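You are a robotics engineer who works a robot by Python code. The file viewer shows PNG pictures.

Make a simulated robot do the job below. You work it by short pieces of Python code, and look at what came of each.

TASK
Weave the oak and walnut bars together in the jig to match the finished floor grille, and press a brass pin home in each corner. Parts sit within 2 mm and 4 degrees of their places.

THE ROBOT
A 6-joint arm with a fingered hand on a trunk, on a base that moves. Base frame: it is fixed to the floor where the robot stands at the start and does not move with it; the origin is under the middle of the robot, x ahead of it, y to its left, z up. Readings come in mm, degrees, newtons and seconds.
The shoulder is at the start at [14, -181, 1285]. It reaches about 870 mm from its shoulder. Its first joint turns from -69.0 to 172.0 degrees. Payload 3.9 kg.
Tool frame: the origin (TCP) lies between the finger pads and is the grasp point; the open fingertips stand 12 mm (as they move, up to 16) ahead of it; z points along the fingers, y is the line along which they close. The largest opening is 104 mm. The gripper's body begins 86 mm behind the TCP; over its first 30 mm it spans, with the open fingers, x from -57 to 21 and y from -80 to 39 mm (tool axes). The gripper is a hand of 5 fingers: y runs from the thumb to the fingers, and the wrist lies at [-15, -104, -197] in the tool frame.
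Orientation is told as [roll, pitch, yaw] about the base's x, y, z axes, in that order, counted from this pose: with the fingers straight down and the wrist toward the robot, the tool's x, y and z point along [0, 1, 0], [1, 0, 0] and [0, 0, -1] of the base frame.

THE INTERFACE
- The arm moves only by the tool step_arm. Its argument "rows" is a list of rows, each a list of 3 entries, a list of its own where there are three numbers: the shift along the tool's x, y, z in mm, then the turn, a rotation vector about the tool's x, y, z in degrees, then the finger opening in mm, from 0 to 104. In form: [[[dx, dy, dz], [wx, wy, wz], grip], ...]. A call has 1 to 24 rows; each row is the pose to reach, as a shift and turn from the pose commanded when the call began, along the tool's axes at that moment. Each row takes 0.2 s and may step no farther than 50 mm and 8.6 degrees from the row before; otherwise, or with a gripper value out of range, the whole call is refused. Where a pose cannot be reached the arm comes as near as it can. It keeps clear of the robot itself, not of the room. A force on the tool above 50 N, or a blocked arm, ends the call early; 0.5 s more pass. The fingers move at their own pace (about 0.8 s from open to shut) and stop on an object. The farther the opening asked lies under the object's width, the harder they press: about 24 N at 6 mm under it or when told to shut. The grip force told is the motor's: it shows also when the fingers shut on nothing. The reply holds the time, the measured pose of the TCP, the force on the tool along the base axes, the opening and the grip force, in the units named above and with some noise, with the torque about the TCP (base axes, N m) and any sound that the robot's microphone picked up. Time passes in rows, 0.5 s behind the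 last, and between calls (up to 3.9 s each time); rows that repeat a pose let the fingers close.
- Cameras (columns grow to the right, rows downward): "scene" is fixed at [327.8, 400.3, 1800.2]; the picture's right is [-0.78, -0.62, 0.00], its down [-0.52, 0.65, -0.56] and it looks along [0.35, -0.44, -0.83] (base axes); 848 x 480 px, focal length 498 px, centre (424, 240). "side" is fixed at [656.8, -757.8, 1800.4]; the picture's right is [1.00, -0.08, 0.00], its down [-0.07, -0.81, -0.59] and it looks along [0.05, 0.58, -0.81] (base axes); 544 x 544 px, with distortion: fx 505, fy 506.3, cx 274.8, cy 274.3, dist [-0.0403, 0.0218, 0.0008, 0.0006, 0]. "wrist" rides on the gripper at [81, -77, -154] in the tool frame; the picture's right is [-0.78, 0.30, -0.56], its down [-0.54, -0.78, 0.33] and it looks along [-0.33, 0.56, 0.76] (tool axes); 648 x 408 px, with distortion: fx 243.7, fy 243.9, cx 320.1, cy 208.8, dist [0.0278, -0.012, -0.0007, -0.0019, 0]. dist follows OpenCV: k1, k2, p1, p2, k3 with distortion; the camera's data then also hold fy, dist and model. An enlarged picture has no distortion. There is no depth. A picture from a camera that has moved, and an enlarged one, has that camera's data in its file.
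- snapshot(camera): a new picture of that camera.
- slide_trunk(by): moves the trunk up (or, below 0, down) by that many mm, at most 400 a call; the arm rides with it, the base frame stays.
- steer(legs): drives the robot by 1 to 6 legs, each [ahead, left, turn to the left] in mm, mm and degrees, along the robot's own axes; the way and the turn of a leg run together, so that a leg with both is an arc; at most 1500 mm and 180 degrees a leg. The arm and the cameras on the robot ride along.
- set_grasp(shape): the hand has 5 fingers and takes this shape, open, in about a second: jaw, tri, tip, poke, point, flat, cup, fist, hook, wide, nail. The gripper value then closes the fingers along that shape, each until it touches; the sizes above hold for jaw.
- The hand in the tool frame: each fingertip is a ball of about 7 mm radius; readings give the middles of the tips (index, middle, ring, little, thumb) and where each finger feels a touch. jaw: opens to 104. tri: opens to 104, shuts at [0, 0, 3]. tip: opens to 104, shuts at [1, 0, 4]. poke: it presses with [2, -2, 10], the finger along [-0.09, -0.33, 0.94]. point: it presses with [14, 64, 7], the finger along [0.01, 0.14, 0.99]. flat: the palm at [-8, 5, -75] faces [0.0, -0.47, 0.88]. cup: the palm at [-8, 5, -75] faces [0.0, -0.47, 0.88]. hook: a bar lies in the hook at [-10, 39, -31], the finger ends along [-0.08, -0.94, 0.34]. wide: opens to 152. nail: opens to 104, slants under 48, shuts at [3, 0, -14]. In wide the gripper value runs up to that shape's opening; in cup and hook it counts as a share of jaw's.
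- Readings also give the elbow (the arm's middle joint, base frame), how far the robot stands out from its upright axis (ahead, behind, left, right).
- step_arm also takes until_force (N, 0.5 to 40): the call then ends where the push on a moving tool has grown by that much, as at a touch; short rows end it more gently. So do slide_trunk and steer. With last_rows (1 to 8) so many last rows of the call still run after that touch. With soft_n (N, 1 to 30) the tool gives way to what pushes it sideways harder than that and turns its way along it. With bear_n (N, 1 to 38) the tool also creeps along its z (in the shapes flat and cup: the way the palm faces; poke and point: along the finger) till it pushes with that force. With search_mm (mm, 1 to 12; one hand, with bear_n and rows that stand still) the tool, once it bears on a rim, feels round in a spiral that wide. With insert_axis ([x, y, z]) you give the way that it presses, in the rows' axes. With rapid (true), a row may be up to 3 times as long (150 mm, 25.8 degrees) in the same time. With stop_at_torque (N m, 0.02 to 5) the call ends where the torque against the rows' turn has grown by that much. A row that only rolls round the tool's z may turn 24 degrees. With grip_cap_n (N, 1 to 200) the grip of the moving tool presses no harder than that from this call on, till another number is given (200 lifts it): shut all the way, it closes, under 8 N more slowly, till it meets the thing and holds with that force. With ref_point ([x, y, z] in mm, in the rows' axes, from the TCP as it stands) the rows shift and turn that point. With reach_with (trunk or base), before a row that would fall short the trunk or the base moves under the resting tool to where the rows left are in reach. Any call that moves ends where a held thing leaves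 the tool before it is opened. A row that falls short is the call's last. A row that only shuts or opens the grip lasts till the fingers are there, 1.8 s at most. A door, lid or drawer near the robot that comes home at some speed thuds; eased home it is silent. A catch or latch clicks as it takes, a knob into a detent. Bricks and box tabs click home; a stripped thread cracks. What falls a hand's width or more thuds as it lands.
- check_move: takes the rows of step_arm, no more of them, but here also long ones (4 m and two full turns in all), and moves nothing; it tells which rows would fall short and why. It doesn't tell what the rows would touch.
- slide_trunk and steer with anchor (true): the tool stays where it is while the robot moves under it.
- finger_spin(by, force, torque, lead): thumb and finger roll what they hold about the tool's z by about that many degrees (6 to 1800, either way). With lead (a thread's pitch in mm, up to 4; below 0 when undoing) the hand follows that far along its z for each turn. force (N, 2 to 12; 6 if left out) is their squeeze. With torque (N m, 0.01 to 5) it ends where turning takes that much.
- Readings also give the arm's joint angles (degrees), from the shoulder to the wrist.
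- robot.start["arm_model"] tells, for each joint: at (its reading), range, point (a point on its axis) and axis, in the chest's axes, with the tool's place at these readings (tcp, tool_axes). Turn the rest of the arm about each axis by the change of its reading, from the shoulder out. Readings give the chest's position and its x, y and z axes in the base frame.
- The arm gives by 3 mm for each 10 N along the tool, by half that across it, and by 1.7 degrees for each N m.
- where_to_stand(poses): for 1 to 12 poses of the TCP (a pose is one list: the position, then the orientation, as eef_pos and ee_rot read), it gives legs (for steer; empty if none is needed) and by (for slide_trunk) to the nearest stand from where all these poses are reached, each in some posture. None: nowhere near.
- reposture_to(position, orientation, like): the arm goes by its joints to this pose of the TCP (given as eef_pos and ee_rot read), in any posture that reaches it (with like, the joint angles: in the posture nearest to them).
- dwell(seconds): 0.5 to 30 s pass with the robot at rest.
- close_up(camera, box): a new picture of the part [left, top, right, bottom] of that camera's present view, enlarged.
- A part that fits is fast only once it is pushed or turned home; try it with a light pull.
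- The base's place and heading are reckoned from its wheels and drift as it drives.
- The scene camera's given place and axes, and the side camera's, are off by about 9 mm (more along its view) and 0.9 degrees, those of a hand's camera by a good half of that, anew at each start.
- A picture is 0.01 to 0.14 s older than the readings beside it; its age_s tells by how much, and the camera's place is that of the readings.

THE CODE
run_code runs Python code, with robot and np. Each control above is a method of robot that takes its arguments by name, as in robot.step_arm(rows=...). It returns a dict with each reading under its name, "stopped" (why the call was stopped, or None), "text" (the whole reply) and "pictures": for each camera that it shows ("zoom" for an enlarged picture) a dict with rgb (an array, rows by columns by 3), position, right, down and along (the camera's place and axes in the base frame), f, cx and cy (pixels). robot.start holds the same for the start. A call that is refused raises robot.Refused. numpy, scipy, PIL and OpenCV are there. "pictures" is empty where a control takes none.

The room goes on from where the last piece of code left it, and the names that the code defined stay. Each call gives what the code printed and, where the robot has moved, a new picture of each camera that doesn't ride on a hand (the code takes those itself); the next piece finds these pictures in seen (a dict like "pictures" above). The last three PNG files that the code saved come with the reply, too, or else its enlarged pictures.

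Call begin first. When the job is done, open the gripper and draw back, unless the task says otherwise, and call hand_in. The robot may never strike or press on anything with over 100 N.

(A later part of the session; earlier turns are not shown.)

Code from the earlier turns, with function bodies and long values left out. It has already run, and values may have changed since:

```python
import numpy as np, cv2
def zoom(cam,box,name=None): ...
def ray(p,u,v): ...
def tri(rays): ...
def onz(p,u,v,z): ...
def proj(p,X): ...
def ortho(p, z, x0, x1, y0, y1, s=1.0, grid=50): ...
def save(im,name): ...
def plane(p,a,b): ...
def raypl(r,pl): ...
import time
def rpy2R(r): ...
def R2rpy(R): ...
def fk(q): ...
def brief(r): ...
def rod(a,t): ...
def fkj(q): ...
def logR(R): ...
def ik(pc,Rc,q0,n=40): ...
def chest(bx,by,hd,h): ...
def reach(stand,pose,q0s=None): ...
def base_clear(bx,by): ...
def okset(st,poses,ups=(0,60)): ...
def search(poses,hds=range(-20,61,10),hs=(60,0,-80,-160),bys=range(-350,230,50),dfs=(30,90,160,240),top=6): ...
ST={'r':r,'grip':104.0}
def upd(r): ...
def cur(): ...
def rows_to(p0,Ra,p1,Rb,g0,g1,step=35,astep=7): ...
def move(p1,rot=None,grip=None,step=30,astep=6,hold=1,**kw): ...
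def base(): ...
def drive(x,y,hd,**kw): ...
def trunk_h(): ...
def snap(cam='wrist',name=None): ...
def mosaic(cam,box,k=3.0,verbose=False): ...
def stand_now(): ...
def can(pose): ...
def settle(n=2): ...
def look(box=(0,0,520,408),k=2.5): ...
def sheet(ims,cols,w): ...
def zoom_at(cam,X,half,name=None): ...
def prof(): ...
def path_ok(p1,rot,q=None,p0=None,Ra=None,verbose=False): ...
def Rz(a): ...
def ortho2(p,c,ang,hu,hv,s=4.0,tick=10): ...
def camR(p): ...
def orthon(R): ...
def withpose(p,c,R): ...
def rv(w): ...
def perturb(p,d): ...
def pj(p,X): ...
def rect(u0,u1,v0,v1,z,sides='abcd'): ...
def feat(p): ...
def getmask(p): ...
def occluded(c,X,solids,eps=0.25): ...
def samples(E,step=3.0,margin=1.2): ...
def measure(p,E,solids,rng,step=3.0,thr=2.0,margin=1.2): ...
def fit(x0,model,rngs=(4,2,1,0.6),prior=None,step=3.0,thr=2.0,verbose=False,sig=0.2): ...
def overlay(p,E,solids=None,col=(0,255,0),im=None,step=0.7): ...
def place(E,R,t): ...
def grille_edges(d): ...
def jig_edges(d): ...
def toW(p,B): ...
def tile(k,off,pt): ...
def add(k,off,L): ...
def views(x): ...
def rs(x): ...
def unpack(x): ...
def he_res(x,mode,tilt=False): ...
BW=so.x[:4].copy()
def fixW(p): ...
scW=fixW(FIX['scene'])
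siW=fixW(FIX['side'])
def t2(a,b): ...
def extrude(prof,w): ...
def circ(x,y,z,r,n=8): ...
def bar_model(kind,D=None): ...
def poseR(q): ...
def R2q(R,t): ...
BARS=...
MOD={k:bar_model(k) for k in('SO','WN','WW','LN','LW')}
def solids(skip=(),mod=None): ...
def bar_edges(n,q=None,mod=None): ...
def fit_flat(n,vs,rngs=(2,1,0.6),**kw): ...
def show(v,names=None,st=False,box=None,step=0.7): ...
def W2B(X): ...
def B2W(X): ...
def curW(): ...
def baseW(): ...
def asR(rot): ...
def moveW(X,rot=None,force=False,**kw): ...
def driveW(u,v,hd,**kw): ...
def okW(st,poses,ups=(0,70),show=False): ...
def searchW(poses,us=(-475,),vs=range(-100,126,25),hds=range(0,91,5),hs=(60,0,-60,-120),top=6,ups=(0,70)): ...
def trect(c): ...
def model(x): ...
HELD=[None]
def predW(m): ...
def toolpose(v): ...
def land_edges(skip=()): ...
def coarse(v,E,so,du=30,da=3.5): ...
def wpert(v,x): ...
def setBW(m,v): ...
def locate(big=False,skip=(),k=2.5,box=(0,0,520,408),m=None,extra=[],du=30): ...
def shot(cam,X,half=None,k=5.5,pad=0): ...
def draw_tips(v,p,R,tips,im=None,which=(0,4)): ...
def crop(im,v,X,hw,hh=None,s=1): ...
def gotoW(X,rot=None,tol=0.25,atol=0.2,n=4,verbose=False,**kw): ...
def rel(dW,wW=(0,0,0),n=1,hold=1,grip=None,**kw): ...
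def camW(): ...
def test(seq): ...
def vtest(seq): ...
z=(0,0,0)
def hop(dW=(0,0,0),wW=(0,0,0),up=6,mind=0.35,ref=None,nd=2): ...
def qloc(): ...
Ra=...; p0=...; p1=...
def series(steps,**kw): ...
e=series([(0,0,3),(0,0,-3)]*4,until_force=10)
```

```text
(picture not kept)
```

```python
src=r'''
import io,contextlib
CMD={}
def resync(vp=4.0,vr=0.3):
    p,R=curW();CMD.update(p=p,R=R,vp=vp,vr=vr)
def cmd_update(v,reset=False):
    p,R=toolpose(v)
    if reset or 'p' not in CMD: CMD.update(p=p,R=R,vp=0.13,vr=0.03,lp=p,lR=R);return
    if np.linalg.norm(p-CMD['p'])>2.5: print('  (cmd off by',p-CMD['p'],')')
    k=CMD['vp']/(CMD['vp']+0.13);CMD['p']=CMD['p']+k*(p-CMD['p']);CMD['vp']*=1-k
    if CMD['vr']>0.03 or 'lR' not in CMD or np.degrees(np.linalg.norm(logR(R@CMD['lR'].T)))>0.06:
        k=CMD['vr']/(CMD['vr']+0.03);CMD['R']=rv(k*np.degrees(logR(R@CMD['R'].T)))@CMD['R'];CMD['vr']*=1-k
    CMD['lR']=R
def see(big=False,quiet=False,**kw):
    if quiet:
        with contextlib.redirect_stdout(io.StringIO()): v=locate(big=big,**kw)
    else: v=locate(big=big,**kw)
    cmd_update(v,big);return v
def go(X=None,rot=None,grip=None,step=25,astep=5,hold=1,check=True,**kw):
    X=CMD['p'].copy() if X is None else np.array(X,float);Rb=CMD['R'].copy() if rot is None else asR(rot)
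    if grip is not None: ST['grip']=float(grip)
    if check:
        e,s,ez,q=path_ok(W2B(X),Rz(-BW[3])@Rb)
        if e>1 or s<10 or ez<950: raise RuntimeError('path bad %s %s %s %s'%(e,s,ez,q))
    for it in range(10):
        p0,Ra=CMD['p'],CMD['R'];d,w,n=rows_to(p0,Ra,X,Rb,0,0,step,astep);m=min(n,24-hold)
        if np.linalg.norm(w)<0.02: w=w*0
        rows=[[list(map(float,d*(i+1)/n)),list(map(float,w*(i+1)/n)),ST['grip']] for i in range(m)]
        if m==n: rows+=[rows[-1]]*hold
        r=upd(robot.step_arm(rows=rows,**kw))
        if r['stopped'] or 'out of reach' in r['text']:
            print('GO:',r['stopped'],[l for l in r['text'].split('\n') if 'reach' in l]);resync();break
        CMD['p']=p0+Ra@d*m/n;CMD['R']=Ra@rv(w*m/n);CMD['vp']+=(0.004*np.linalg.norm(d)*m/n)**2+0.003;CMD['vr']+=(0.003*np.linalg.norm(w))**2
        if m==n:break
    snd=[l for l in r['text'].split('\n') if 'sound' in l or 'heard' in l]
    if snd: print(snd)
    return r
def gob(d,**kw): return go(CMD['p']+np.array(d,float),**kw)
def grip(g,n=2,**kw):
    ST['grip']=float(g);r=upd(robot.step_arm(rows=[[[0,0,0],[0,0,0],float(g)]]*n,**kw));return r
def hand_info():
    r=ST['r'];print('w',r['grip_width'],'gf',r['finger_force'],'F',r['force'],'tips',r['fingertips'][0],r['fingertips'][4],[l for l in r['text'].split('\n') if 'touch' in l or 'sound' in l],r['stopped'])
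_occ0=occluded if '_occ0' not in globals() else _occ0
def occluded(c,X,solids,eps=0.25):
    occ=_occ0(c,X,[s for s in solids if len(s)==3],eps)
    for s in solids:
        if len(s)==4:
            _,A,B,rad=s;n=int(np.linalg.norm(B-A)/(rad*0.6))+2;P=A+(B-A)*np.linspace(0,1,n)[:,None]
            d=c-X;L=np.linalg.norm(d,axis=1);d=d/L[:,None];Q=P[None]-X[:,None];t=np.einsum('ijk,ik->ij',Q,d).clip(0,None)
            occ|=(np.linalg.norm(Q-t[...,None]*d[:,None],axis=2)<rad).any(1)
    return occ
def hand_solids(p,R,tips=None):
    tips=np.array(ST['r']['fingertips'] if tips is None else tips);T=lambda a:p+R@np.array(a,float);i,t=tips[0],tips[4]
    S_=[('c',T(t),T(t+[0,-11,-20]),9.5),('c',T(t+[0,-11,-20]),T([0,-36,-52]),12),('c',T([0,-36,-52]),T([-5,-30,-95]),17),
        ('c',T(i),T(i+[2,9,-18]),9),('c',T(i+[2,9,-18]),T([10,28,-80]),11),(R,p,np.array([[[-52,-12,-85],[2,36,-25]],[[-56,-50,-135],[24,36,-80]]],float)),
        ('c',T([-15,-30,-115]),T([-15,-104,-197]),48)]
    r=ST['r'];C=np.array(r['chest axes']).T;P=fkj(r['joint angles'])[2];P=np.array([B2W(C@a+r['chest position']) for a in P])
    S_+=[('c',P[4],P[2],55),('c',P[2],P[1],70),('c',T([81,-77,-154]),T([60,-100,-200]),32)]
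    return S_
'''
exec(src);open('lib5.py','w').write(src)
v=see();cmd_update(v,True)
def grasp_pose(n,off=0.0,depth=6.0,flip=False):
    k,q=BARS[n];yaw=q[3]+(90 if not flip else -90);R=rpy2R([0,0,yaw]);Rb=poseR(q)
    c=q[:3]+Rb@np.array([off,0,20-depth]);return c-R@np.array([0.3,-0.35,3.1]),R
X,R=grasp_pose('O3');print(X)
go(X+[0,0,20],R,grip=17);v=see();go(X+[0,0,12],R);v=see();r=go(X,R,step=4,until_force=3);hand_info();v=see()
def views3(v,X,half=40,names=None,mark=None):
    p,R=toolpose(v);vz=withpose(mosaic('wrist',[250,195,380,300],4),v['position'],camR(v));out=[]
    for a in(vz,shot('scene',X),shot('side',X)):
        s=a['f']/((np.array(X)-a['position'])@a['along']);im=show(a,names,step=1.5) if names else a['rgb']
        out.append(cv2.resize(crop(im,a,X,int(half*s)),(500,500),interpolation=cv2.INTER_CUBIC))
    return np.hstack(out)
save(views3(v,X),'m1')
```

```text
tool [197.42 350.66  36.26] [ 0.12  0.34 86.7 ] shift [-0.26 -0.14  0.1 ] n 913 med 0.16 tilt [-0.05 -0.18]
[198.45 351.41   6.23]
tool [198.47 352.04  26.33] [-0.11 -0.07 87.21] shift [-1.25  0.24  0.08] n 840 med 0.14 tilt [-0.03 -0.11]
tool [198.37 351.09  17.88] [-0.11 -0.08 87.18] shift [ 0.96  0.72 -0.65] n 796 med 0.13 tilt [-0.03 -0.11]
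w 17.8 gf 0.0 F [0.5, 0.3, 3.1] tips [-0.6, 15.4, 3.8] [-0.3, -17.7, 2.9] ['touch: [[2.8, 16.3, 12.3], -, -, -, -]'] None
tool [197.83 350.85   7.76] [-0.16 -0.18 87.17] shift [ 1.53 -0.8   0.07] n 736 med 0.12 tilt [-0.03 -0.06]
at 161 s; pictures: scene, side, m1.png
```

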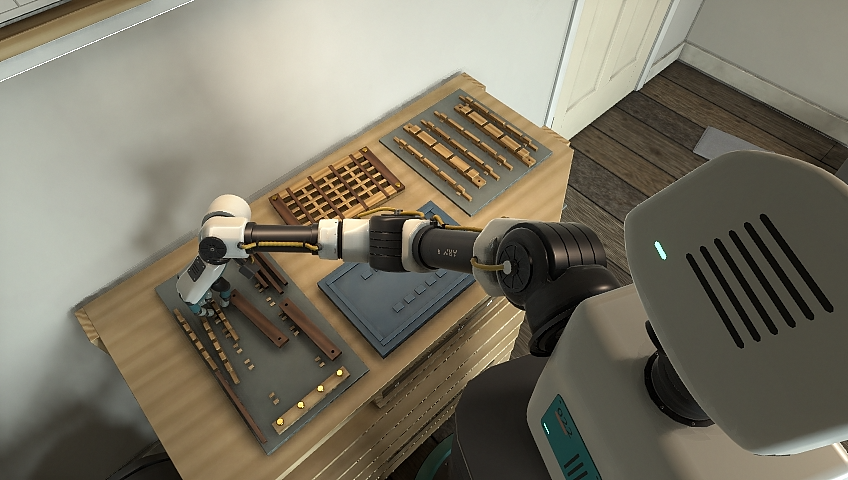

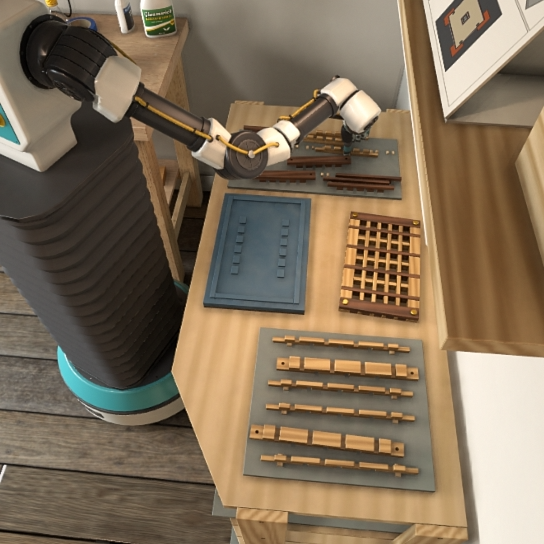

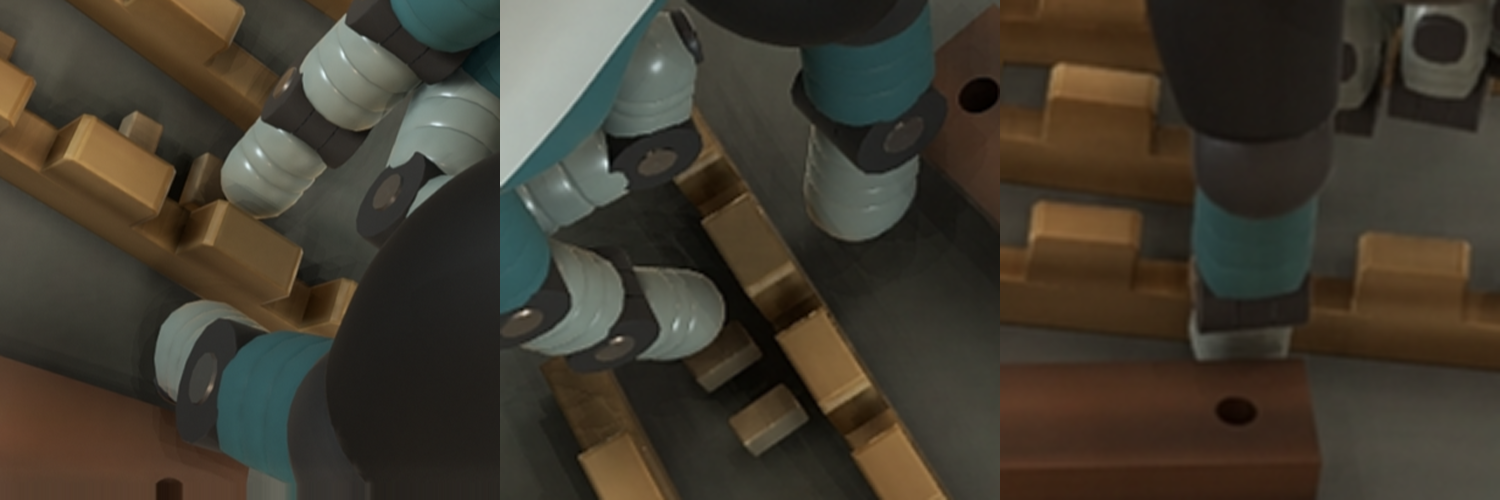

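```python
X,R=grasp_pose('O3',depth=3.7);CMD['p'][2]=6.2;go(X,R);hand_info();v=see();pg,Rg_=toolpose(v)
r=grip(0,n=1,grip_cap_n=7);hand_info();r=grip(0,n=3);hand_info()
r=grip(0,n=3,grip_cap_n=16);hand_info()
v=see(skip=('O3',))
save(views3(v,X,names=['O3']),'m1')
```

```text
w 17.7 gf 0.1 F [-0.3, -0.6, 0.4] tips [-0.6, 15.6, 3.9] [-0.3, -17.7, 2.9] [] None
tool [197.84 351.13   8.63] [-0.14 -0.03 87.19] shift [-1.87 -0.46  0.68] n 747 med 0.13 tilt [0.03 0.06]
w 5.7 gf 6.9 F [-0.3, 0.0, 0.2] tips [0.7, 7.7, 3.9] [0.3, -11.0, 3.5] ['touch: [[1.3, 2.2, 4.0], -, -, -, [-0.3, -6.4, 2.5]]'] None
w 5.9 gf 7.0 F [0.6, -0.7, -0.5] tips [2.0, 7.2, 4.2] [0.3, -10.9, 2.1] ['touch: [[0.9, 2.7, 4.1], -, -, -, [0.7, -5.6, 1.9]]'] None
w 4.4 gf 15.9 F [0.1, 0.8, 0.0] tips [0.8, 6.1, 4.4] [0.3, -10.9, 2.1] ['touch: [[0.6, 1.5, 4.0], -, -, -, [0.2, -6.2, 2.4]]'] None
tool [197.9  351.2    8.63] [-0.16 -0.1  87.2 ] shift [-0.02 -0.04 -0.  ] n 635 med 0.12 tilt [0.   0.04]
at 165 s; pictures: scene, side, m1.png
```

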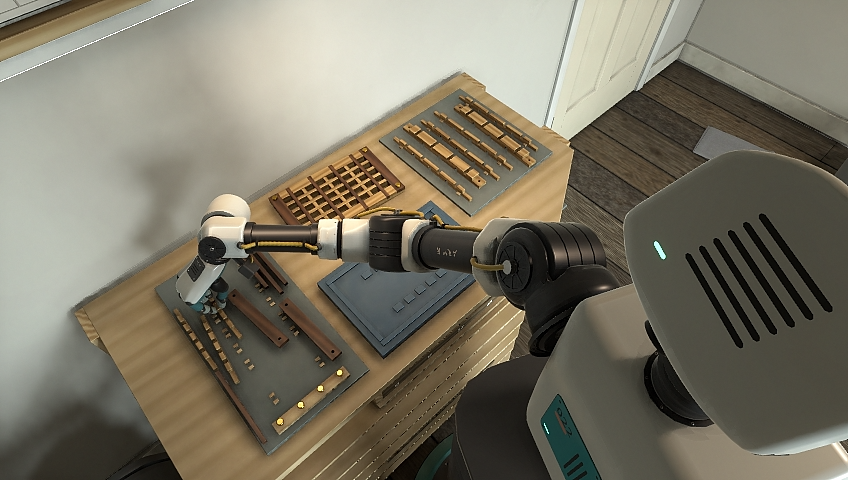

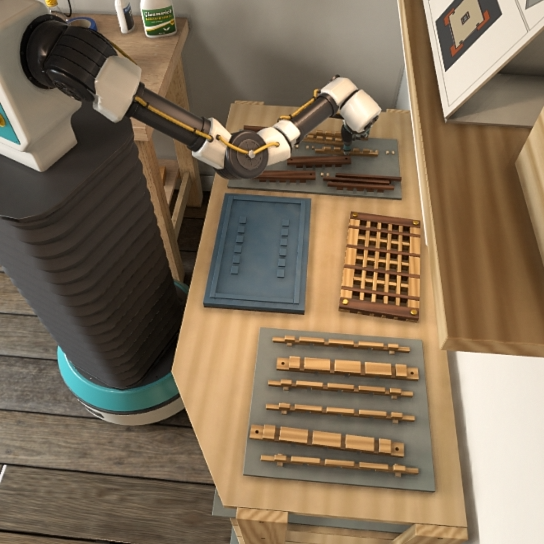

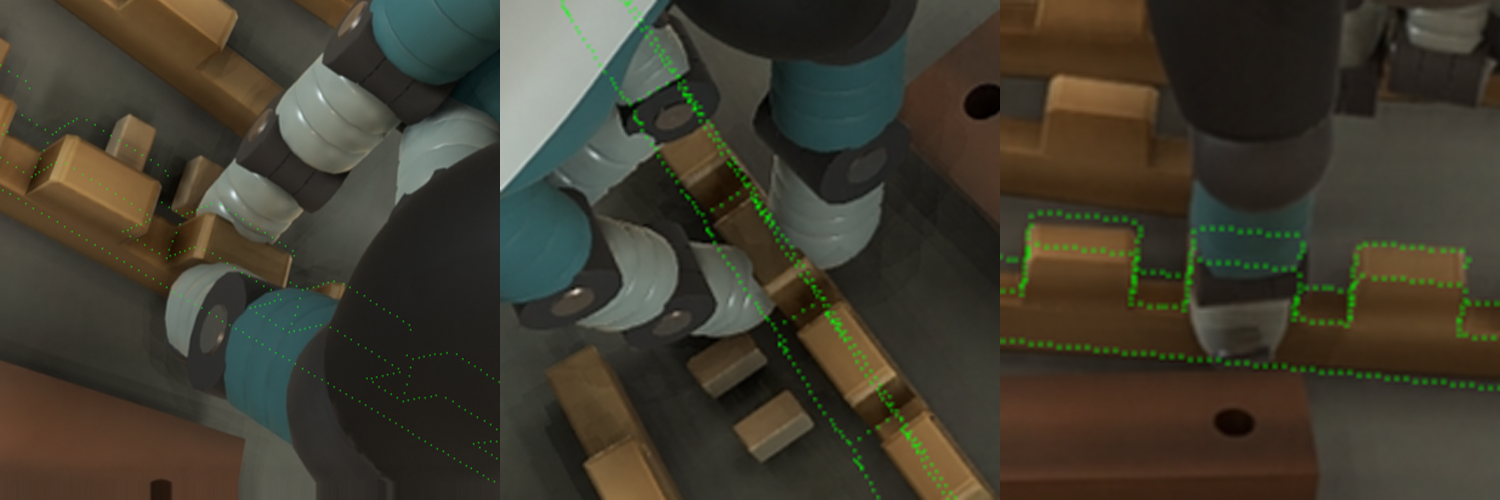

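```python
src=r'''
INH={}
def set_held(n,v,y=-2.2):
    p,R=toolpose(v);k,q=BARS[n];HELD[0]=n;INH['R']=R.T@poseR(q);INH['t']=R.T@(q[:3]-p);INH['t'][1]=y
GP=np.array([0.5,-2.2,3.2])
def heldW(p,R,x=np.zeros(6)):
    Rx=rv(x[3:6]);t=Rx@(INH['t']-GP)+GP+x[:3];return R@Rx@INH['R'],p+R@t
def fit_held(v,multi=False,cams=('scene','side'),draw=True,zoomk=None):
    n=HELD[0];k=BARS[n][0];E0,B0=MOD[k];p,R=toolpose(v);Rb,tb=heldW(p,R);L=B0[:,1,0].max()
    ends=np.array([tb+Rb@[s*L,0,z] for s in(-1,1) for z in(0,20)])
    vs=[v]+[shot(c,ends) for c in cams];hs=hand_solids(p,R);so=solids((n,))
    def model(x):
        Rb,tb=heldW(p,R,x);E=place(E0,Rb,tb);s=so+[(Rb,tb,B0)]
        return [(a,E,s+(hs if i else [])) for i,a in enumerate(vs)]
    def score(x):
        return sum(np.minimum(m[4],8).sum() for m in [measure(a,E,s,0.35,2.5,1.5) for a,E,s in model(x)])
    starts=[np.zeros(6)]
    if multi: starts=[np.array([0,0,0,a,b,c],float) for a in(-8,0,8) for b,c in((0,0),(0,2.5),(0,-2.5),(3,0),(-3,0))]
    best=None
    for x0 in starts:
        x,inf=fit(x0,model,(3,1.8,1,0.6) if multi else (1.8,1,0.6),prior=lambda x:x/[2,2,2,8,5,4],step=2.5,thr=1.5)
        sc_=score(x) if multi else 0
        if best is None or sc_>best[0]: best=(sc_,x,inf)
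    _,x,inf=best;Rb,tb=heldW(p,R,x);INH['R']=R.T@Rb;INH['t']=R.T@(tb-p);BARS[n][1]=R2q(Rb,tb)
    print('held',n,'q',BARS[n][1],'dx',x,'n',[len(m[0]) for m in inf['MS']],'med %.2f'%inf['med'],'sd',inf['sd'])
    ST['vs']=vs
    if draw: save(bar_sheet(vs,n,hs),'held')
    return Rb,tb
def bar_sheet(vs,n,hs=[],W=1500,ov=True):
    k,q=BARS[n];Rb=poseR(q);L=MOD[k][1][:,1,0].max()+8;out=[];so=solids()
    for i,a in enumerate(vs):
        e=pj(a,np.array([q[:3]+Rb@[s*L,0,10] for s in(-1,1)]))
        if a['cam']=='wrist':
            p,R=toolpose(a);s=np.sign((Rb[:,0]@R[:,0]));e=pj(a,np.array([q[:3]+Rb@[s*L,0,10],q[:3]+Rb@[-s*30,0,10]]))
        if e[0,0]>e[1,0]: e=e[::-1]
        d=e[1]-e[0];l=np.linalg.norm(d);s=W/l;ang=np.degrees(np.arctan2(d[1],d[0]));c=e.mean(0);H=380 if a['cam']=='wrist' else 300
        M=cv2.getRotationMatrix2D((float(c[0]),float(c[1])),ang,s);M[:,2]+=np.array([W/2,H/2])-c
        im=cv2.warpAffine(a['rgb'],M,(W,H),flags=cv2.INTER_CUBIC)
        if ov:
            E=bar_edges(n);ii,tt=samples(E,1.0,0.0);X=E[ii,0]+(E[ii,1]-E[ii,0])*tt[:,None];X=X[~occluded(a['position'],X,so+(hs if a['cam']!='wrist' else []))]
            uv=pj(a,X)@M[:,:2].T+M[:,2]
            for u,w in uv:
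                if 0<=u<W-1 and 0<=w<H-1: im[int(w+.5),int(u+.5)]=(0,255,0)
        out.append(im)
    return np.vstack(out)
'''
exec(src);open('lib6.py','w').write(src)
set_held('O3',v)
r=gob((0,0,16),step=4);hand_info();r=gob((0,0,24),step=8);hand_info()
v=see();t0=time.time();fit_held(v,multi=True);print(time.time()-t0,INH)
```

```text
w 4.4 gf 16.4 F [0.5, 0.1, 1.2] tips [1.3, 7.3, 4.2] [-0.1, -9.3, 2.1] ['touch: [[0.7, 3.2, 5.1], -, -, -, [0.0, -5.8, 2.8]]'] None
w 4.4 gf 16.3 F [-0.1, -0.3, -0.7] tips [1.3, 7.3, 4.2] [-0.1, -9.3, 2.1] ['touch: [[1.1, 2.9, 3.9], -, -, -, [0.8, -4.5, 2.2]]'] None
tool [198.48 350.91  48.57] [-0.16 -0.   87.24] shift [ 1.14 -0.06  0.14] n 857 med 0.17 tilt [-0.   -0.06]
held O3 q [198.   348.71  30.57   0.73   0.75   0.15] dx [ 0.38 -0.13 -1.52 -0.24  0.77 -3.7 ] n [143, 208, 196] med 0.20 sd [0.08 0.1  0.12 0.35 0.14 0.09]
4.363889455795288 {'R': array([[-1.  ,  0.06, -0.02],
       [ 0.06,  1.  , -0.  ],
       [ 0.02, -0.  , -1.  ]]), 't': array([ 0.42, -2.22, 18.  ])}
at 168 s; pictures: scene, side, held.png
```

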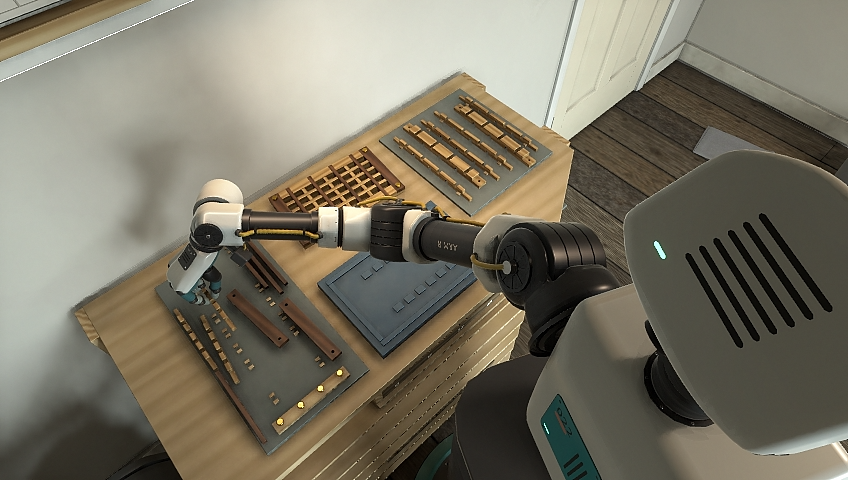

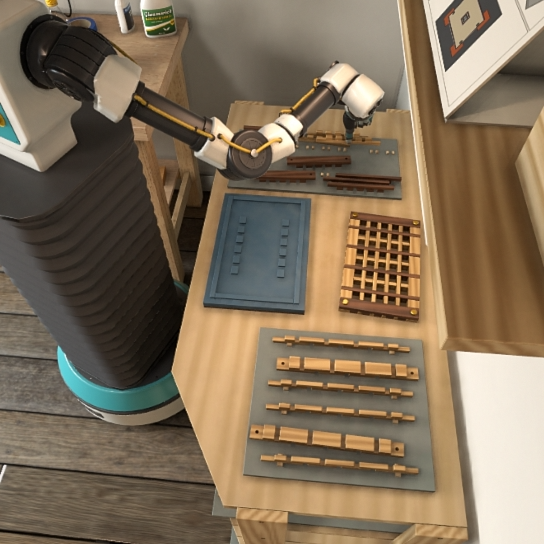

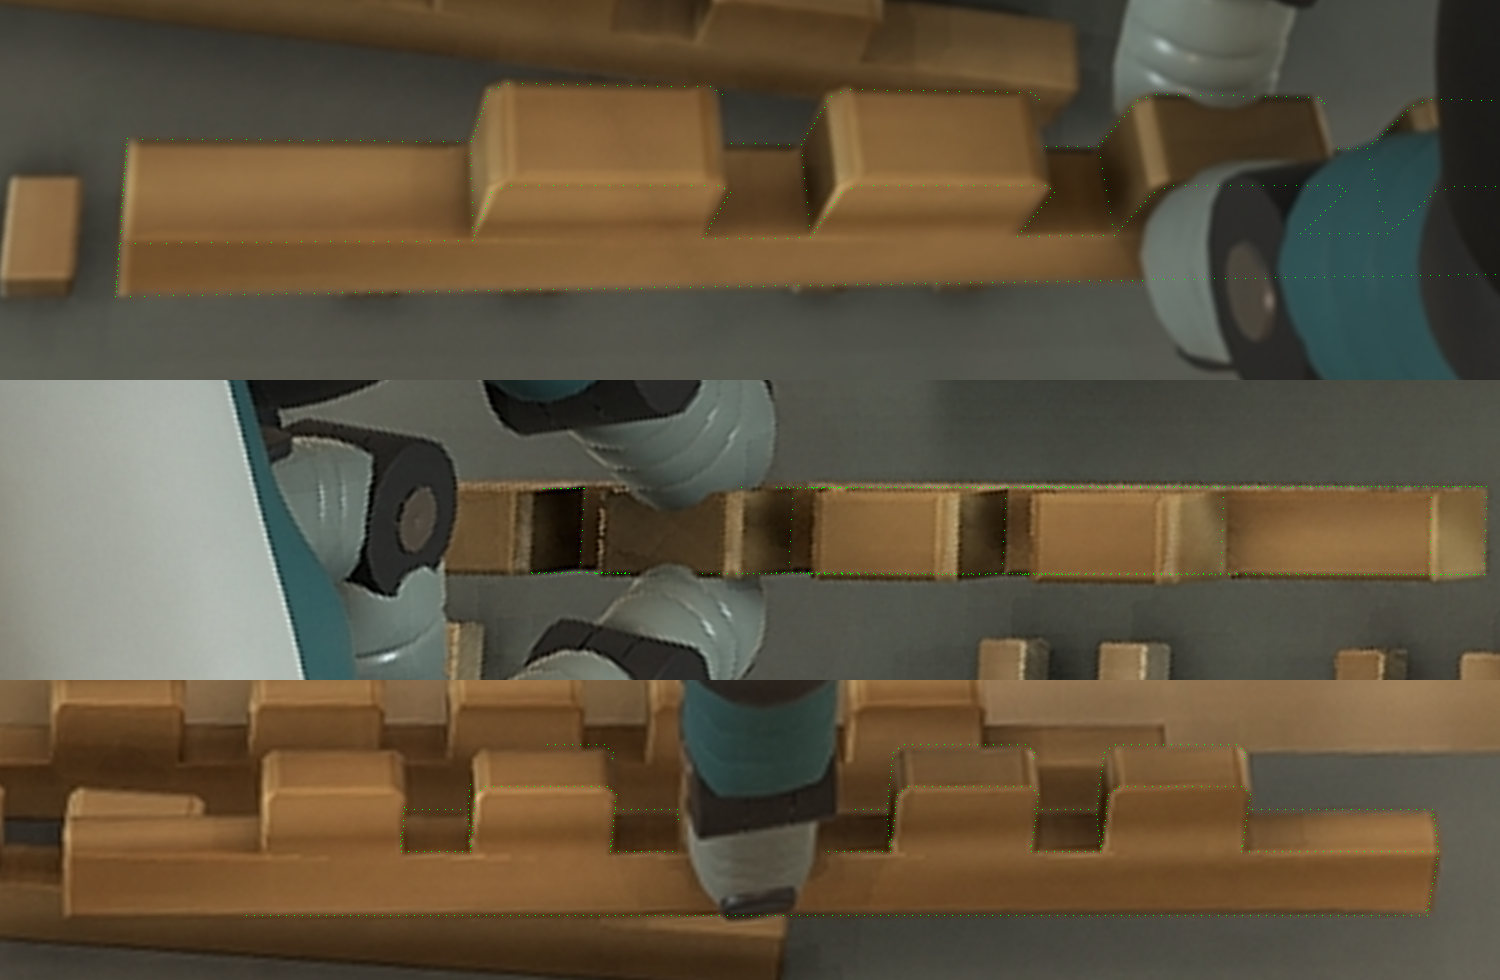

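```python
vs=ST['vs'];p,R=toolpose(vs[0]);hs=hand_solids(p,R)
for H0 in(19,20):
  def model(x):
    D=dict(H=H0+x[6],h=H0/2+x[7],nw=8.6+x[8],ch=1.6);E0,B0=bar_model('SO',D);E0=E0*[1+x[10]/85,1+x[9]/8,1];Rb,tb=heldW(p,R,x);E=place(E0,Rb,tb);s=[(Rb,tb,B0)]
    return [(a,E,s+(hs if i else [])) for i,a in enumerate(vs)]
  x,inf=fit(np.zeros(11),model,(1.2,0.8,0.5),step=1.0,thr=1.5,prior=lambda x:x/5);print(H0,x,inf['med'],inf['sd'])
```

```text
19 [-0.05 -0.05 -0.53  0.35 -0.04  0.07 -0.05 -0.49  0.09  0.19  0.07] 0.17741464738794493 [0.06 0.07 0.1  0.27 0.09 0.07 0.18 0.14 0.14 0.06 0.09]
20 [-0.04 -0.05 -0.51  0.34 -0.02  0.06 -1.02 -0.95  0.08  0.18  0.05] 0.1768138729425141 [0.06 0.07 0.1  0.27 0.09 0.07 0.18 0.13 0.14 0.06 0.09]
at 168 s; pictures: none, as the robot has not moved
```

```python
src=open('lib2.py').read().replace("(v+nw/2,h),(v-nw/2,h)","(v+nw/2,H-h),(v-nw/2,H-h)").replace("for a,b in segs: box(a,b,h,H-ch*0.7);box(a+ch,b-ch,h,H)","for a,b in segs: box(a,b,H-h,H-ch*0.7);box(a+ch,b-ch,H-h,H)").replace("DIM=dict(H=20.0,h=10.0,nw=8.6,ch=1.2)","DIM=dict(H=19.0,h=9.15,nw=8.7,ch=1.5)")
exec(src);open('lib2.py','w').write(src);MOD={k:bar_model(k) for k in('SO','WN','WW','LN','LW')}
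keep=BARS['O3'][1].copy();BARS['O3'][1]=np.array([198.1,351.1,-10,-3,0,0])
for n in BARS:
    if n!='O3':
        BARS[n][1][2]=-10.0;q,inf=fit_flat(n,[scW,siW],rngs=(1,0.6),sz=0.3);BARS[n][1]=q;print(n,q,inf['n'],round(inf['med'],2))
BARS['O3'][1]=keep;INH['t'][2]-=0.5
def grasp_pose(n,off=0.0,depth=4.0,flip=False,yc=-2.0,dyaw=0):
    k,q=BARS[n];yaw=q[3]+(90 if not flip else -90)+dyaw;R=rpy2R([0,0,yaw]);Rb=poseR(q)
    c=q[:3]+Rb@np.array([off,0,19-depth]);return c-R@np.array([0.4,yc,3.1]),R
r=gob((0,0,70));r=go([60,380,120],[0,0,100]);hand_info()
def ride(u,v_,hd):
    r=driveW(u,v_,hd);resync();hand_info();return see(big=True)
v=ride(-482,100,24);print(baseW());save(show(v,st=True),'m1')
```

```text
O1 [173.03 416.66 -10.14  -0.3    0.     0.  ] 663 0.17
O2 [122.55 391.31 -10.12  -5.98   0.     0.  ] 670 0.15
WA [253.65 249.28  -9.95   0.2    0.     0.  ] 538 0.11
WB [221.99 232.4   -9.92  -0.28   0.     0.  ] 525 0.15
WC [233.55 215.11  -9.8    0.59   0.     0.  ] 617 0.11
WD [ -8.08 417.84  -9.81  -0.51   0.     0.  ] 615 0.18
E1 [123.61 301.69 -10.02   6.97   0.     0.  ] 656 0.05
E2 [ 32.15 236.99 -10.     3.88   0.     0.  ] 640 0.05
N1 [ 188.35 -237.92   -9.94   -0.01    0.      0.  ] 1033 0.05
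N2 [ 188.28 -333.87   -9.93   -0.01    0.      0.  ] 1030 0.05
N3 [ 188.28 -381.85   -9.95   -0.01    0.      0.  ] 1004 0.06
N4 [ 188.18 -477.81   -9.95   -0.03    0.      0.  ] 877 0.08
L1 [ 201.47 -290.99   -9.82    0.22    0.      0.  ] 1154 0.04
L2 [ 164.31 -437.54   -9.88   -2.17    0.      0.  ] 1101 0.05
w 4.4 gf 16.5 F [-0.5, -0.9, 0.1] tips [1.3, 7.3, 4.2] [-0.1, -9.3, 2.1] ['touch: [[0.5, 3.4, 3.5], -, -, -, [-0.1, -5.0, 2.2]]'] None
base [240.7, 152.7, 12.3] None
w 4.7 gf 16.4 F [0.2, 0.4, -0.2] tips [1.3, 7.3, 4.2] [-0.1, -9.3, 2.1] ['touch: [[1.7, 3.0, 3.9], -, -, -, [0.0, -4.9, 2.2]]'] None
coarse [646.9   1.8   4.5  14. ] second [302.8   2.   18.   14. ]
tool [108.22 -61.94 119.56] [-0.24  0.37 57.13] shift [ -3.83 -17.46   0.49] n 2472 med 0.12 tilt [-0.08  0.  ]
[-477.56   95.07   23.23]
at 174 s; pictures: scene, side, m1.png
```

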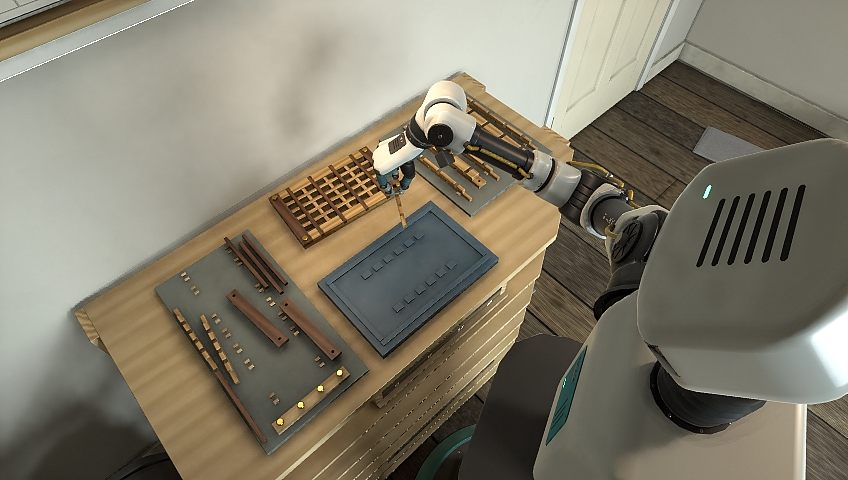

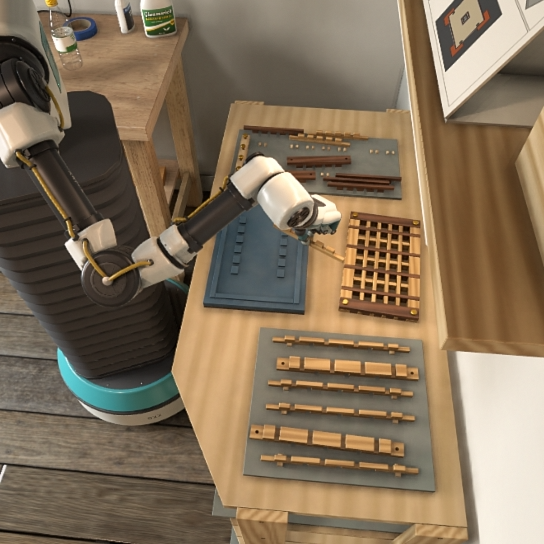

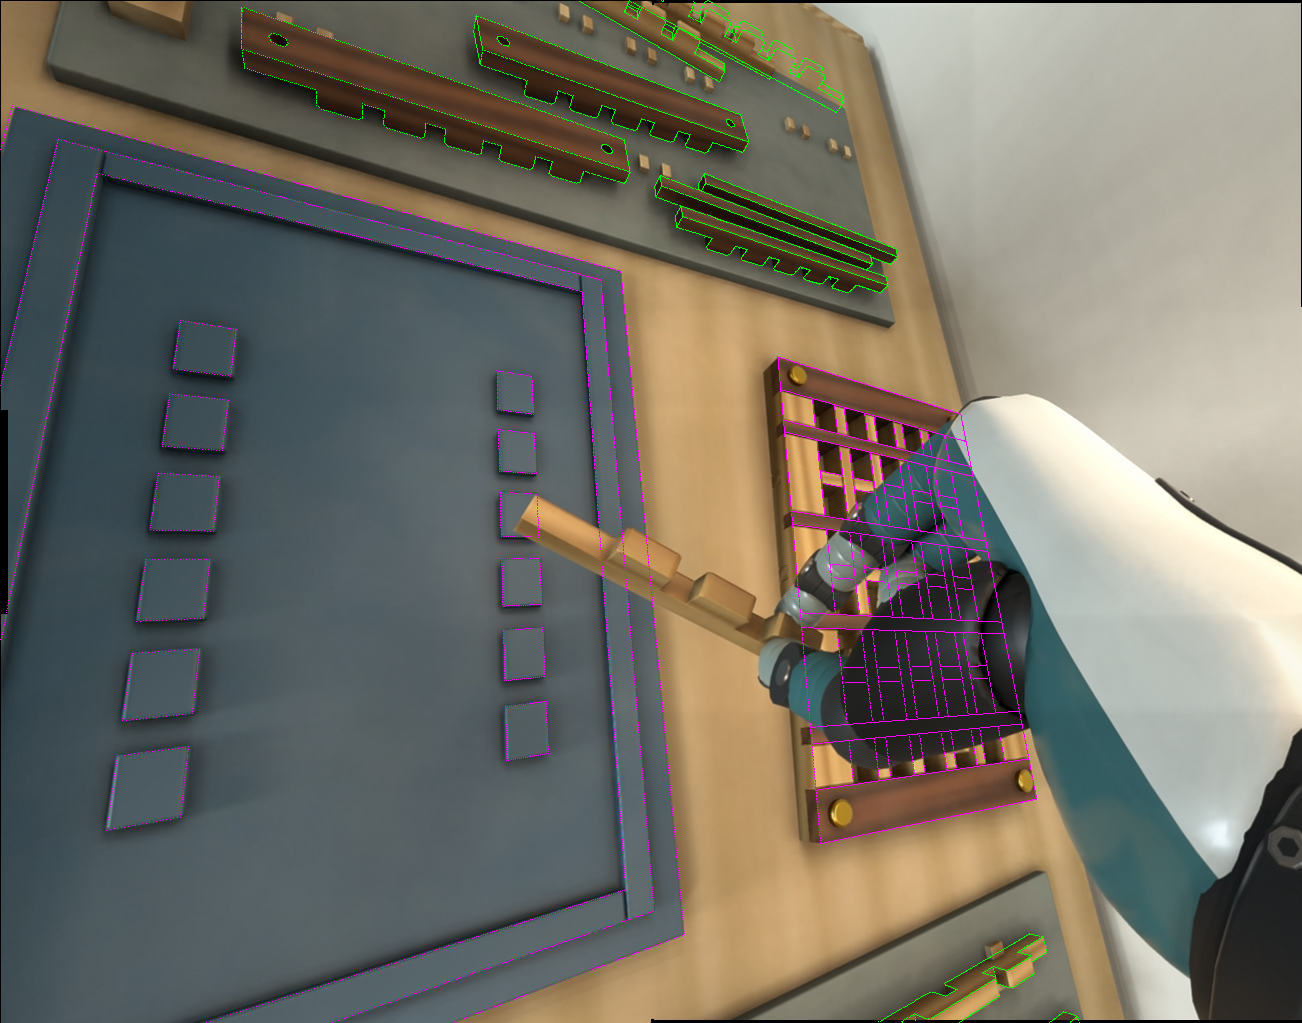

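```python
def tool_for(q):
    q=np.array(q,float);R=poseR(q)@INH['R'].T;return q[:3]-R@INH['t'],R
def go_bar(q,keeprot=0.25,**kw):
    X,R=tool_for(q)
    if np.degrees(np.linalg.norm(logR(R@CMD['R'].T)))<keeprot: R=CMD['R'];X=np.array(q[:3])-R@INH['t']
    return go(X,R,**kw)
T=np.array([0,60,0,0,0,0.])
def up(T,z): return T+[0,0,z,0,0,0]
r=go_bar(up(T,70));r=go_bar(up(T,15));v=see();fit_held(v);hand_info()
```

```text
tool [ 1.45 62.25 31.94] [-0.86  0.33 86.3 ] shift [-1.64 -0.95  0.68] n 1476 med 0.14 tilt [0.07 0.04]
held O3 q [ 1.56 59.56 14.19 -0.36 -0.44 -3.53] dx [-0.26  0.46  0.3   3.28 -0.71  0.11] n [135, 134, 170] med 0.08 sd [0.07 0.11 0.14 0.41 0.16 0.12]
w 4.7 gf 16.7 F [0.8, -1.0, 0.1] tips [1.3, 7.3, 4.2] [-0.1, -9.3, 2.1] ['touch: [[1.0, 3.6, 3.9], -, -, -, [0.3, -4.8, 1.7]]'] None
at 178 s; pictures: scene, side, held.png
```

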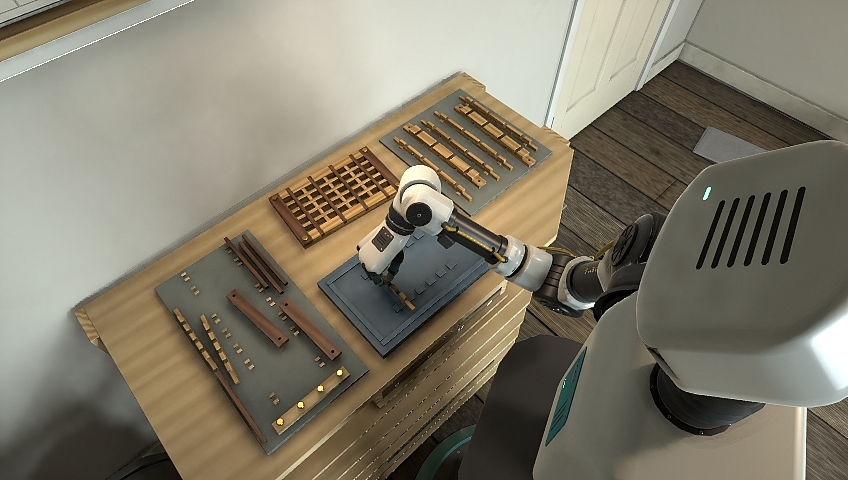

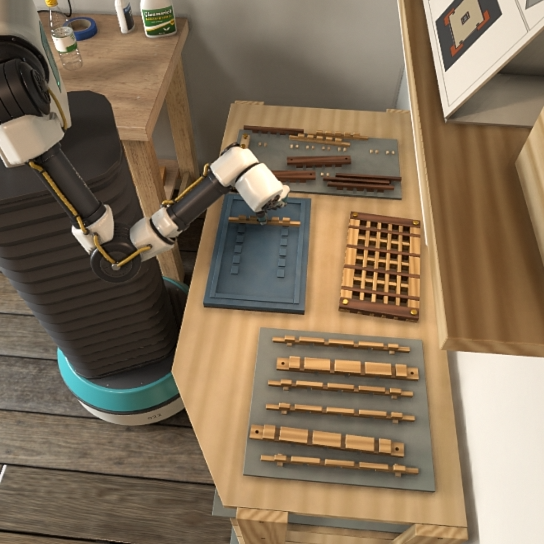

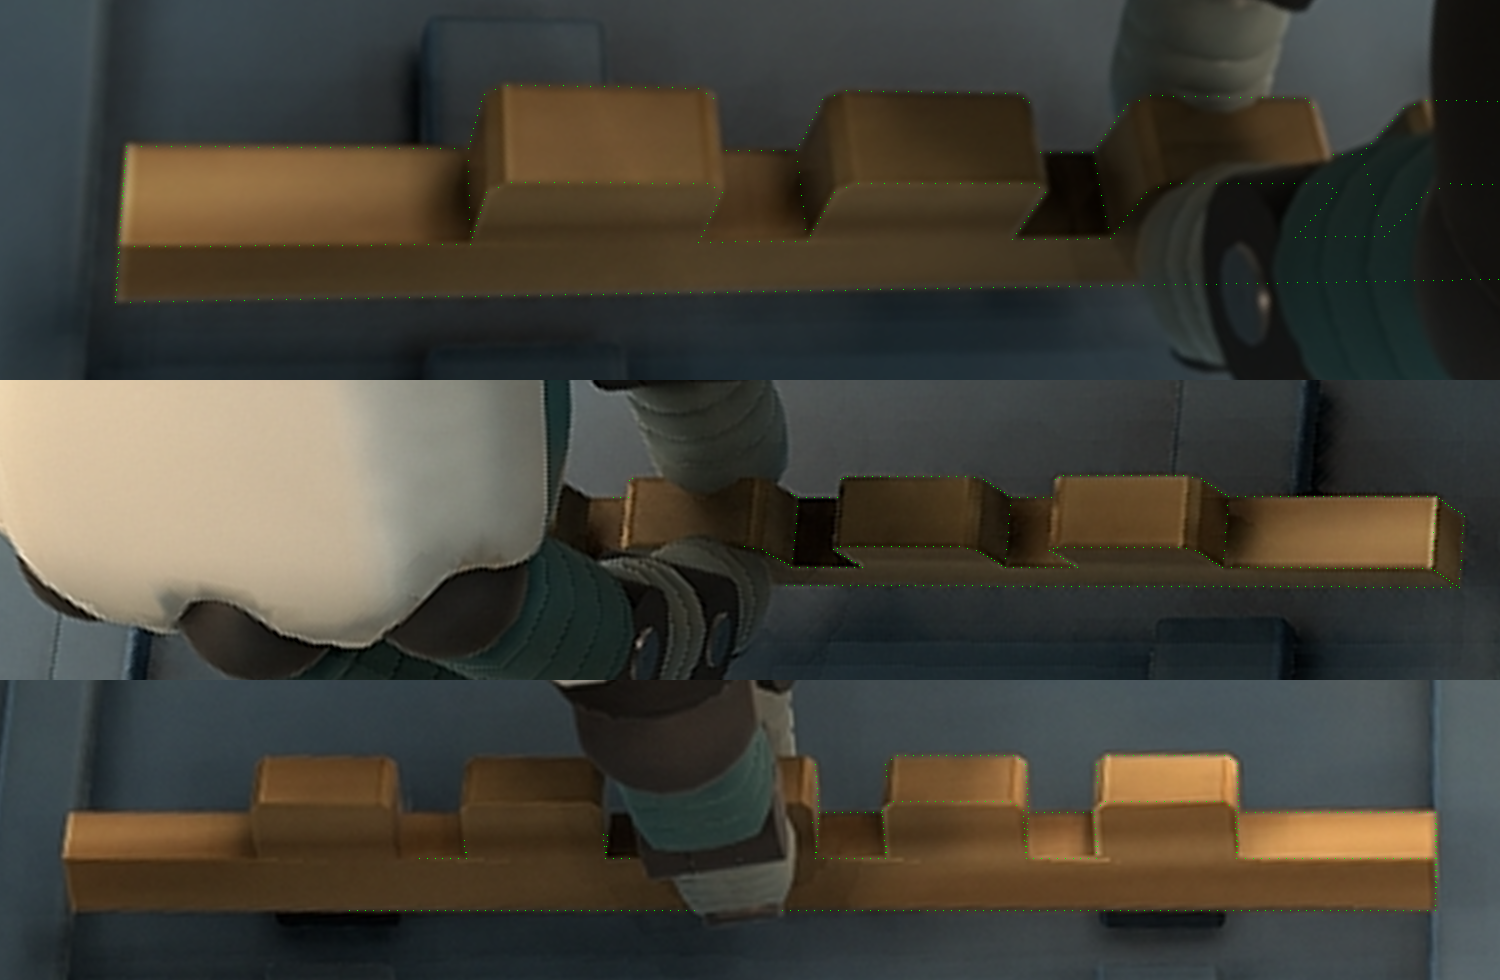

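```python
def barq(v):
    p,R=toolpose(v);Rb,tb=heldW(p,R);return R2q(Rb,tb)
r=go_bar(up(T,11));v=see(quiet=True);print(barq(v))
r=go_bar(up(T,8));v=see(quiet=True);print(barq(v))
r=go_bar(up(T,6.5));v=see(quiet=True);fit_held(v);hand_info();print(R2q(*heldW(CMD['p'],CMD['R'])))
```

```text
[-0.77 60.2  10.74  0.02 -0.14  0.19]
[-0.68 60.01  7.85  0.02 -0.14  0.2 ]
held O3 q [-0.71 59.78  6.9   0.06 -0.12  0.28] dx [ 0.    0.01  0.06 -0.08  0.03 -0.04] n [132, 132, 132] med 0.09 sd [0.07 0.11 0.15 0.4  0.17 0.11]
w 4.7 gf 16.1 F [0.2, 0.1, 0.2] tips [1.3, 7.3, 4.2] [-0.1, -9.3, 2.1] ['touch: [[0.2, 3.0, 3.8], -, -, -, [0.6, -4.5, 1.5]]'] None
[-0.2  59.96  6.56  0.05 -0.03  0.15]
at 182 s; pictures: scene, side, held.png
```

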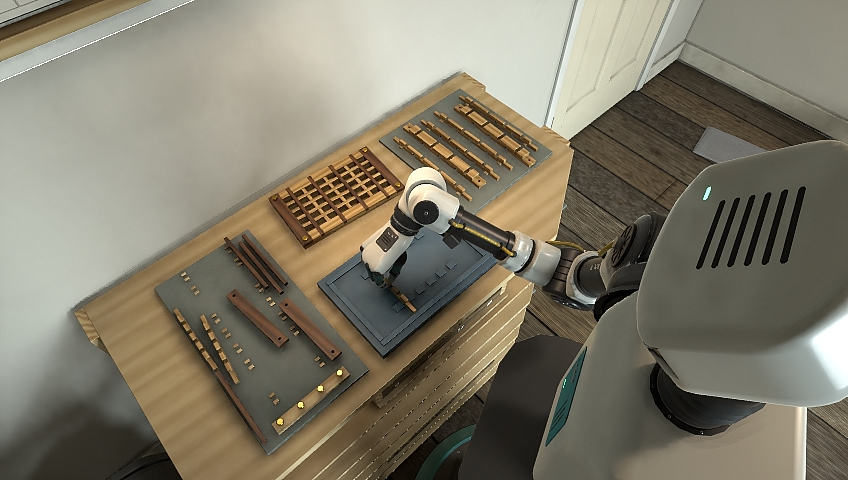

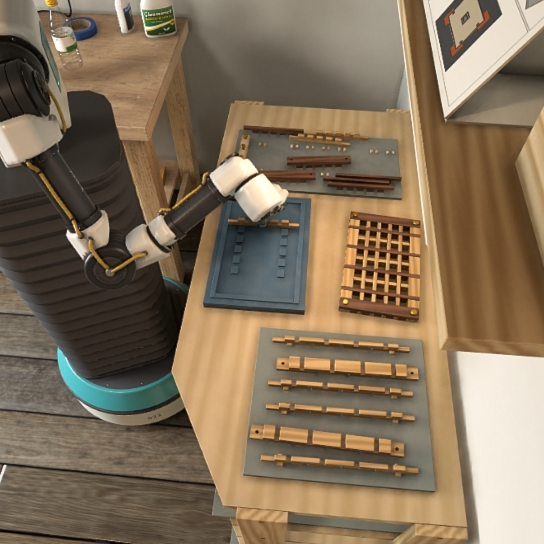

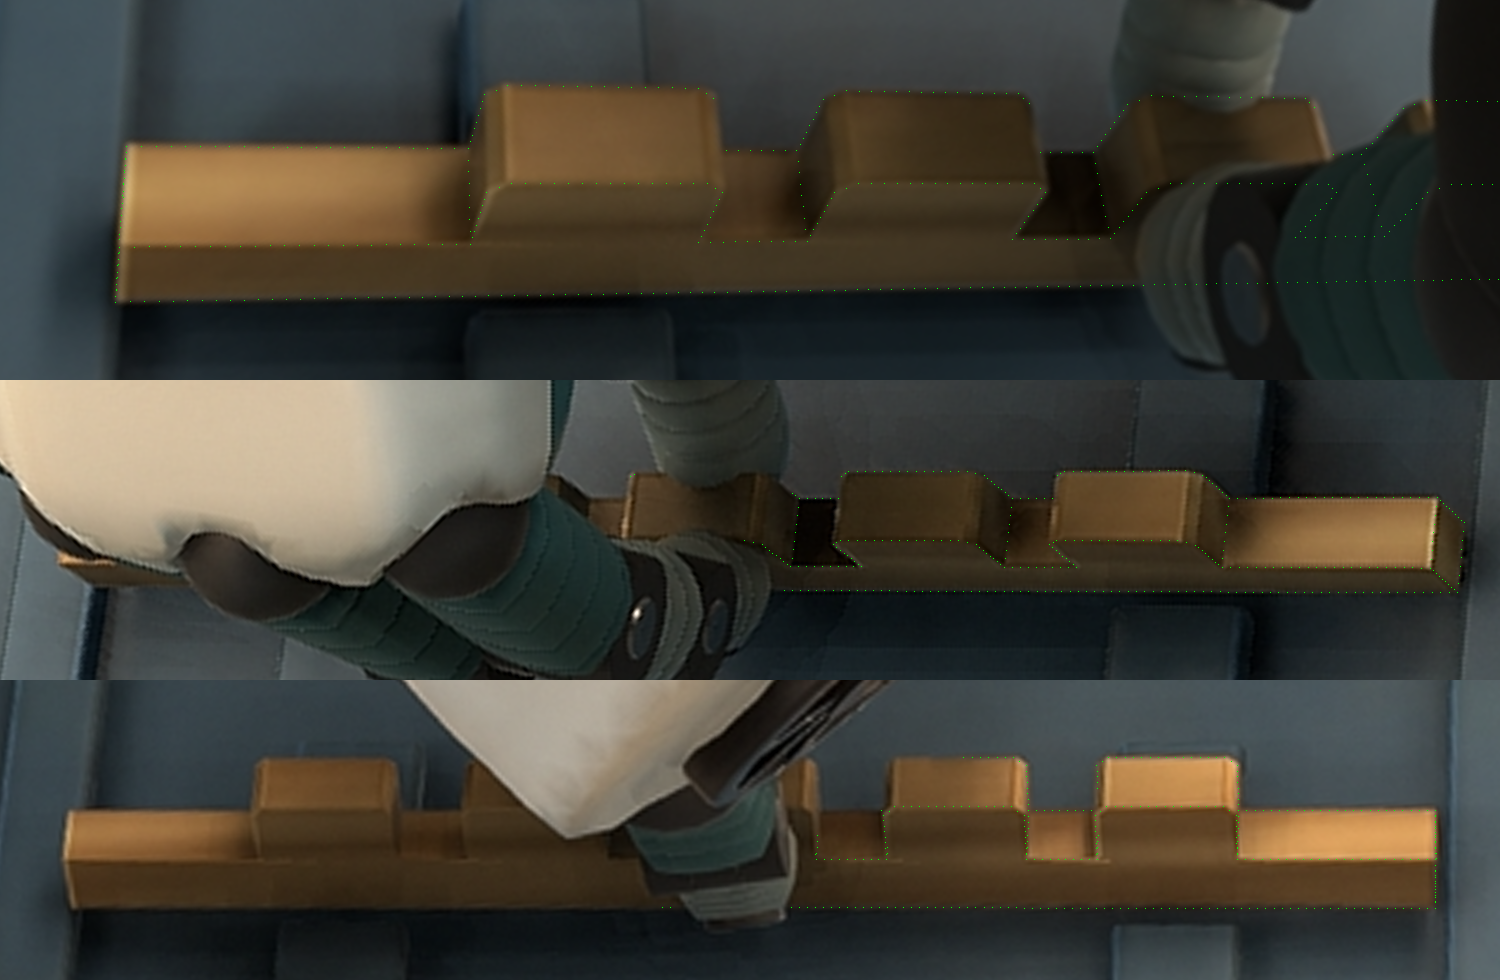

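```python
r=go_bar(up(T,2.3)+[0.3,0,0,0,0,0],step=1.5,until_force=3);hand_info();v=see(quiet=True);fit_held(v)
```

```text
w 4.7 gf 16.5 F [1.1, 0.6, -0.3] tips [1.3, 7.3, 4.2] [-0.1, -9.3, 2.1] ['touch: [[1.6, 2.6, 3.9], -, -, -, [0.4, -5.1, 2.1]]'] None
held O3 q [-0.12 59.62  2.87  0.04 -0.15  0.64] dx [-0.01  0.05 -0.05 -0.35 -0.    0.03] n [134, 133, 128] med 0.08 sd [0.07 0.11 0.15 0.41 0.17 0.11]
at 183 s; pictures: scene, side, held.png
```

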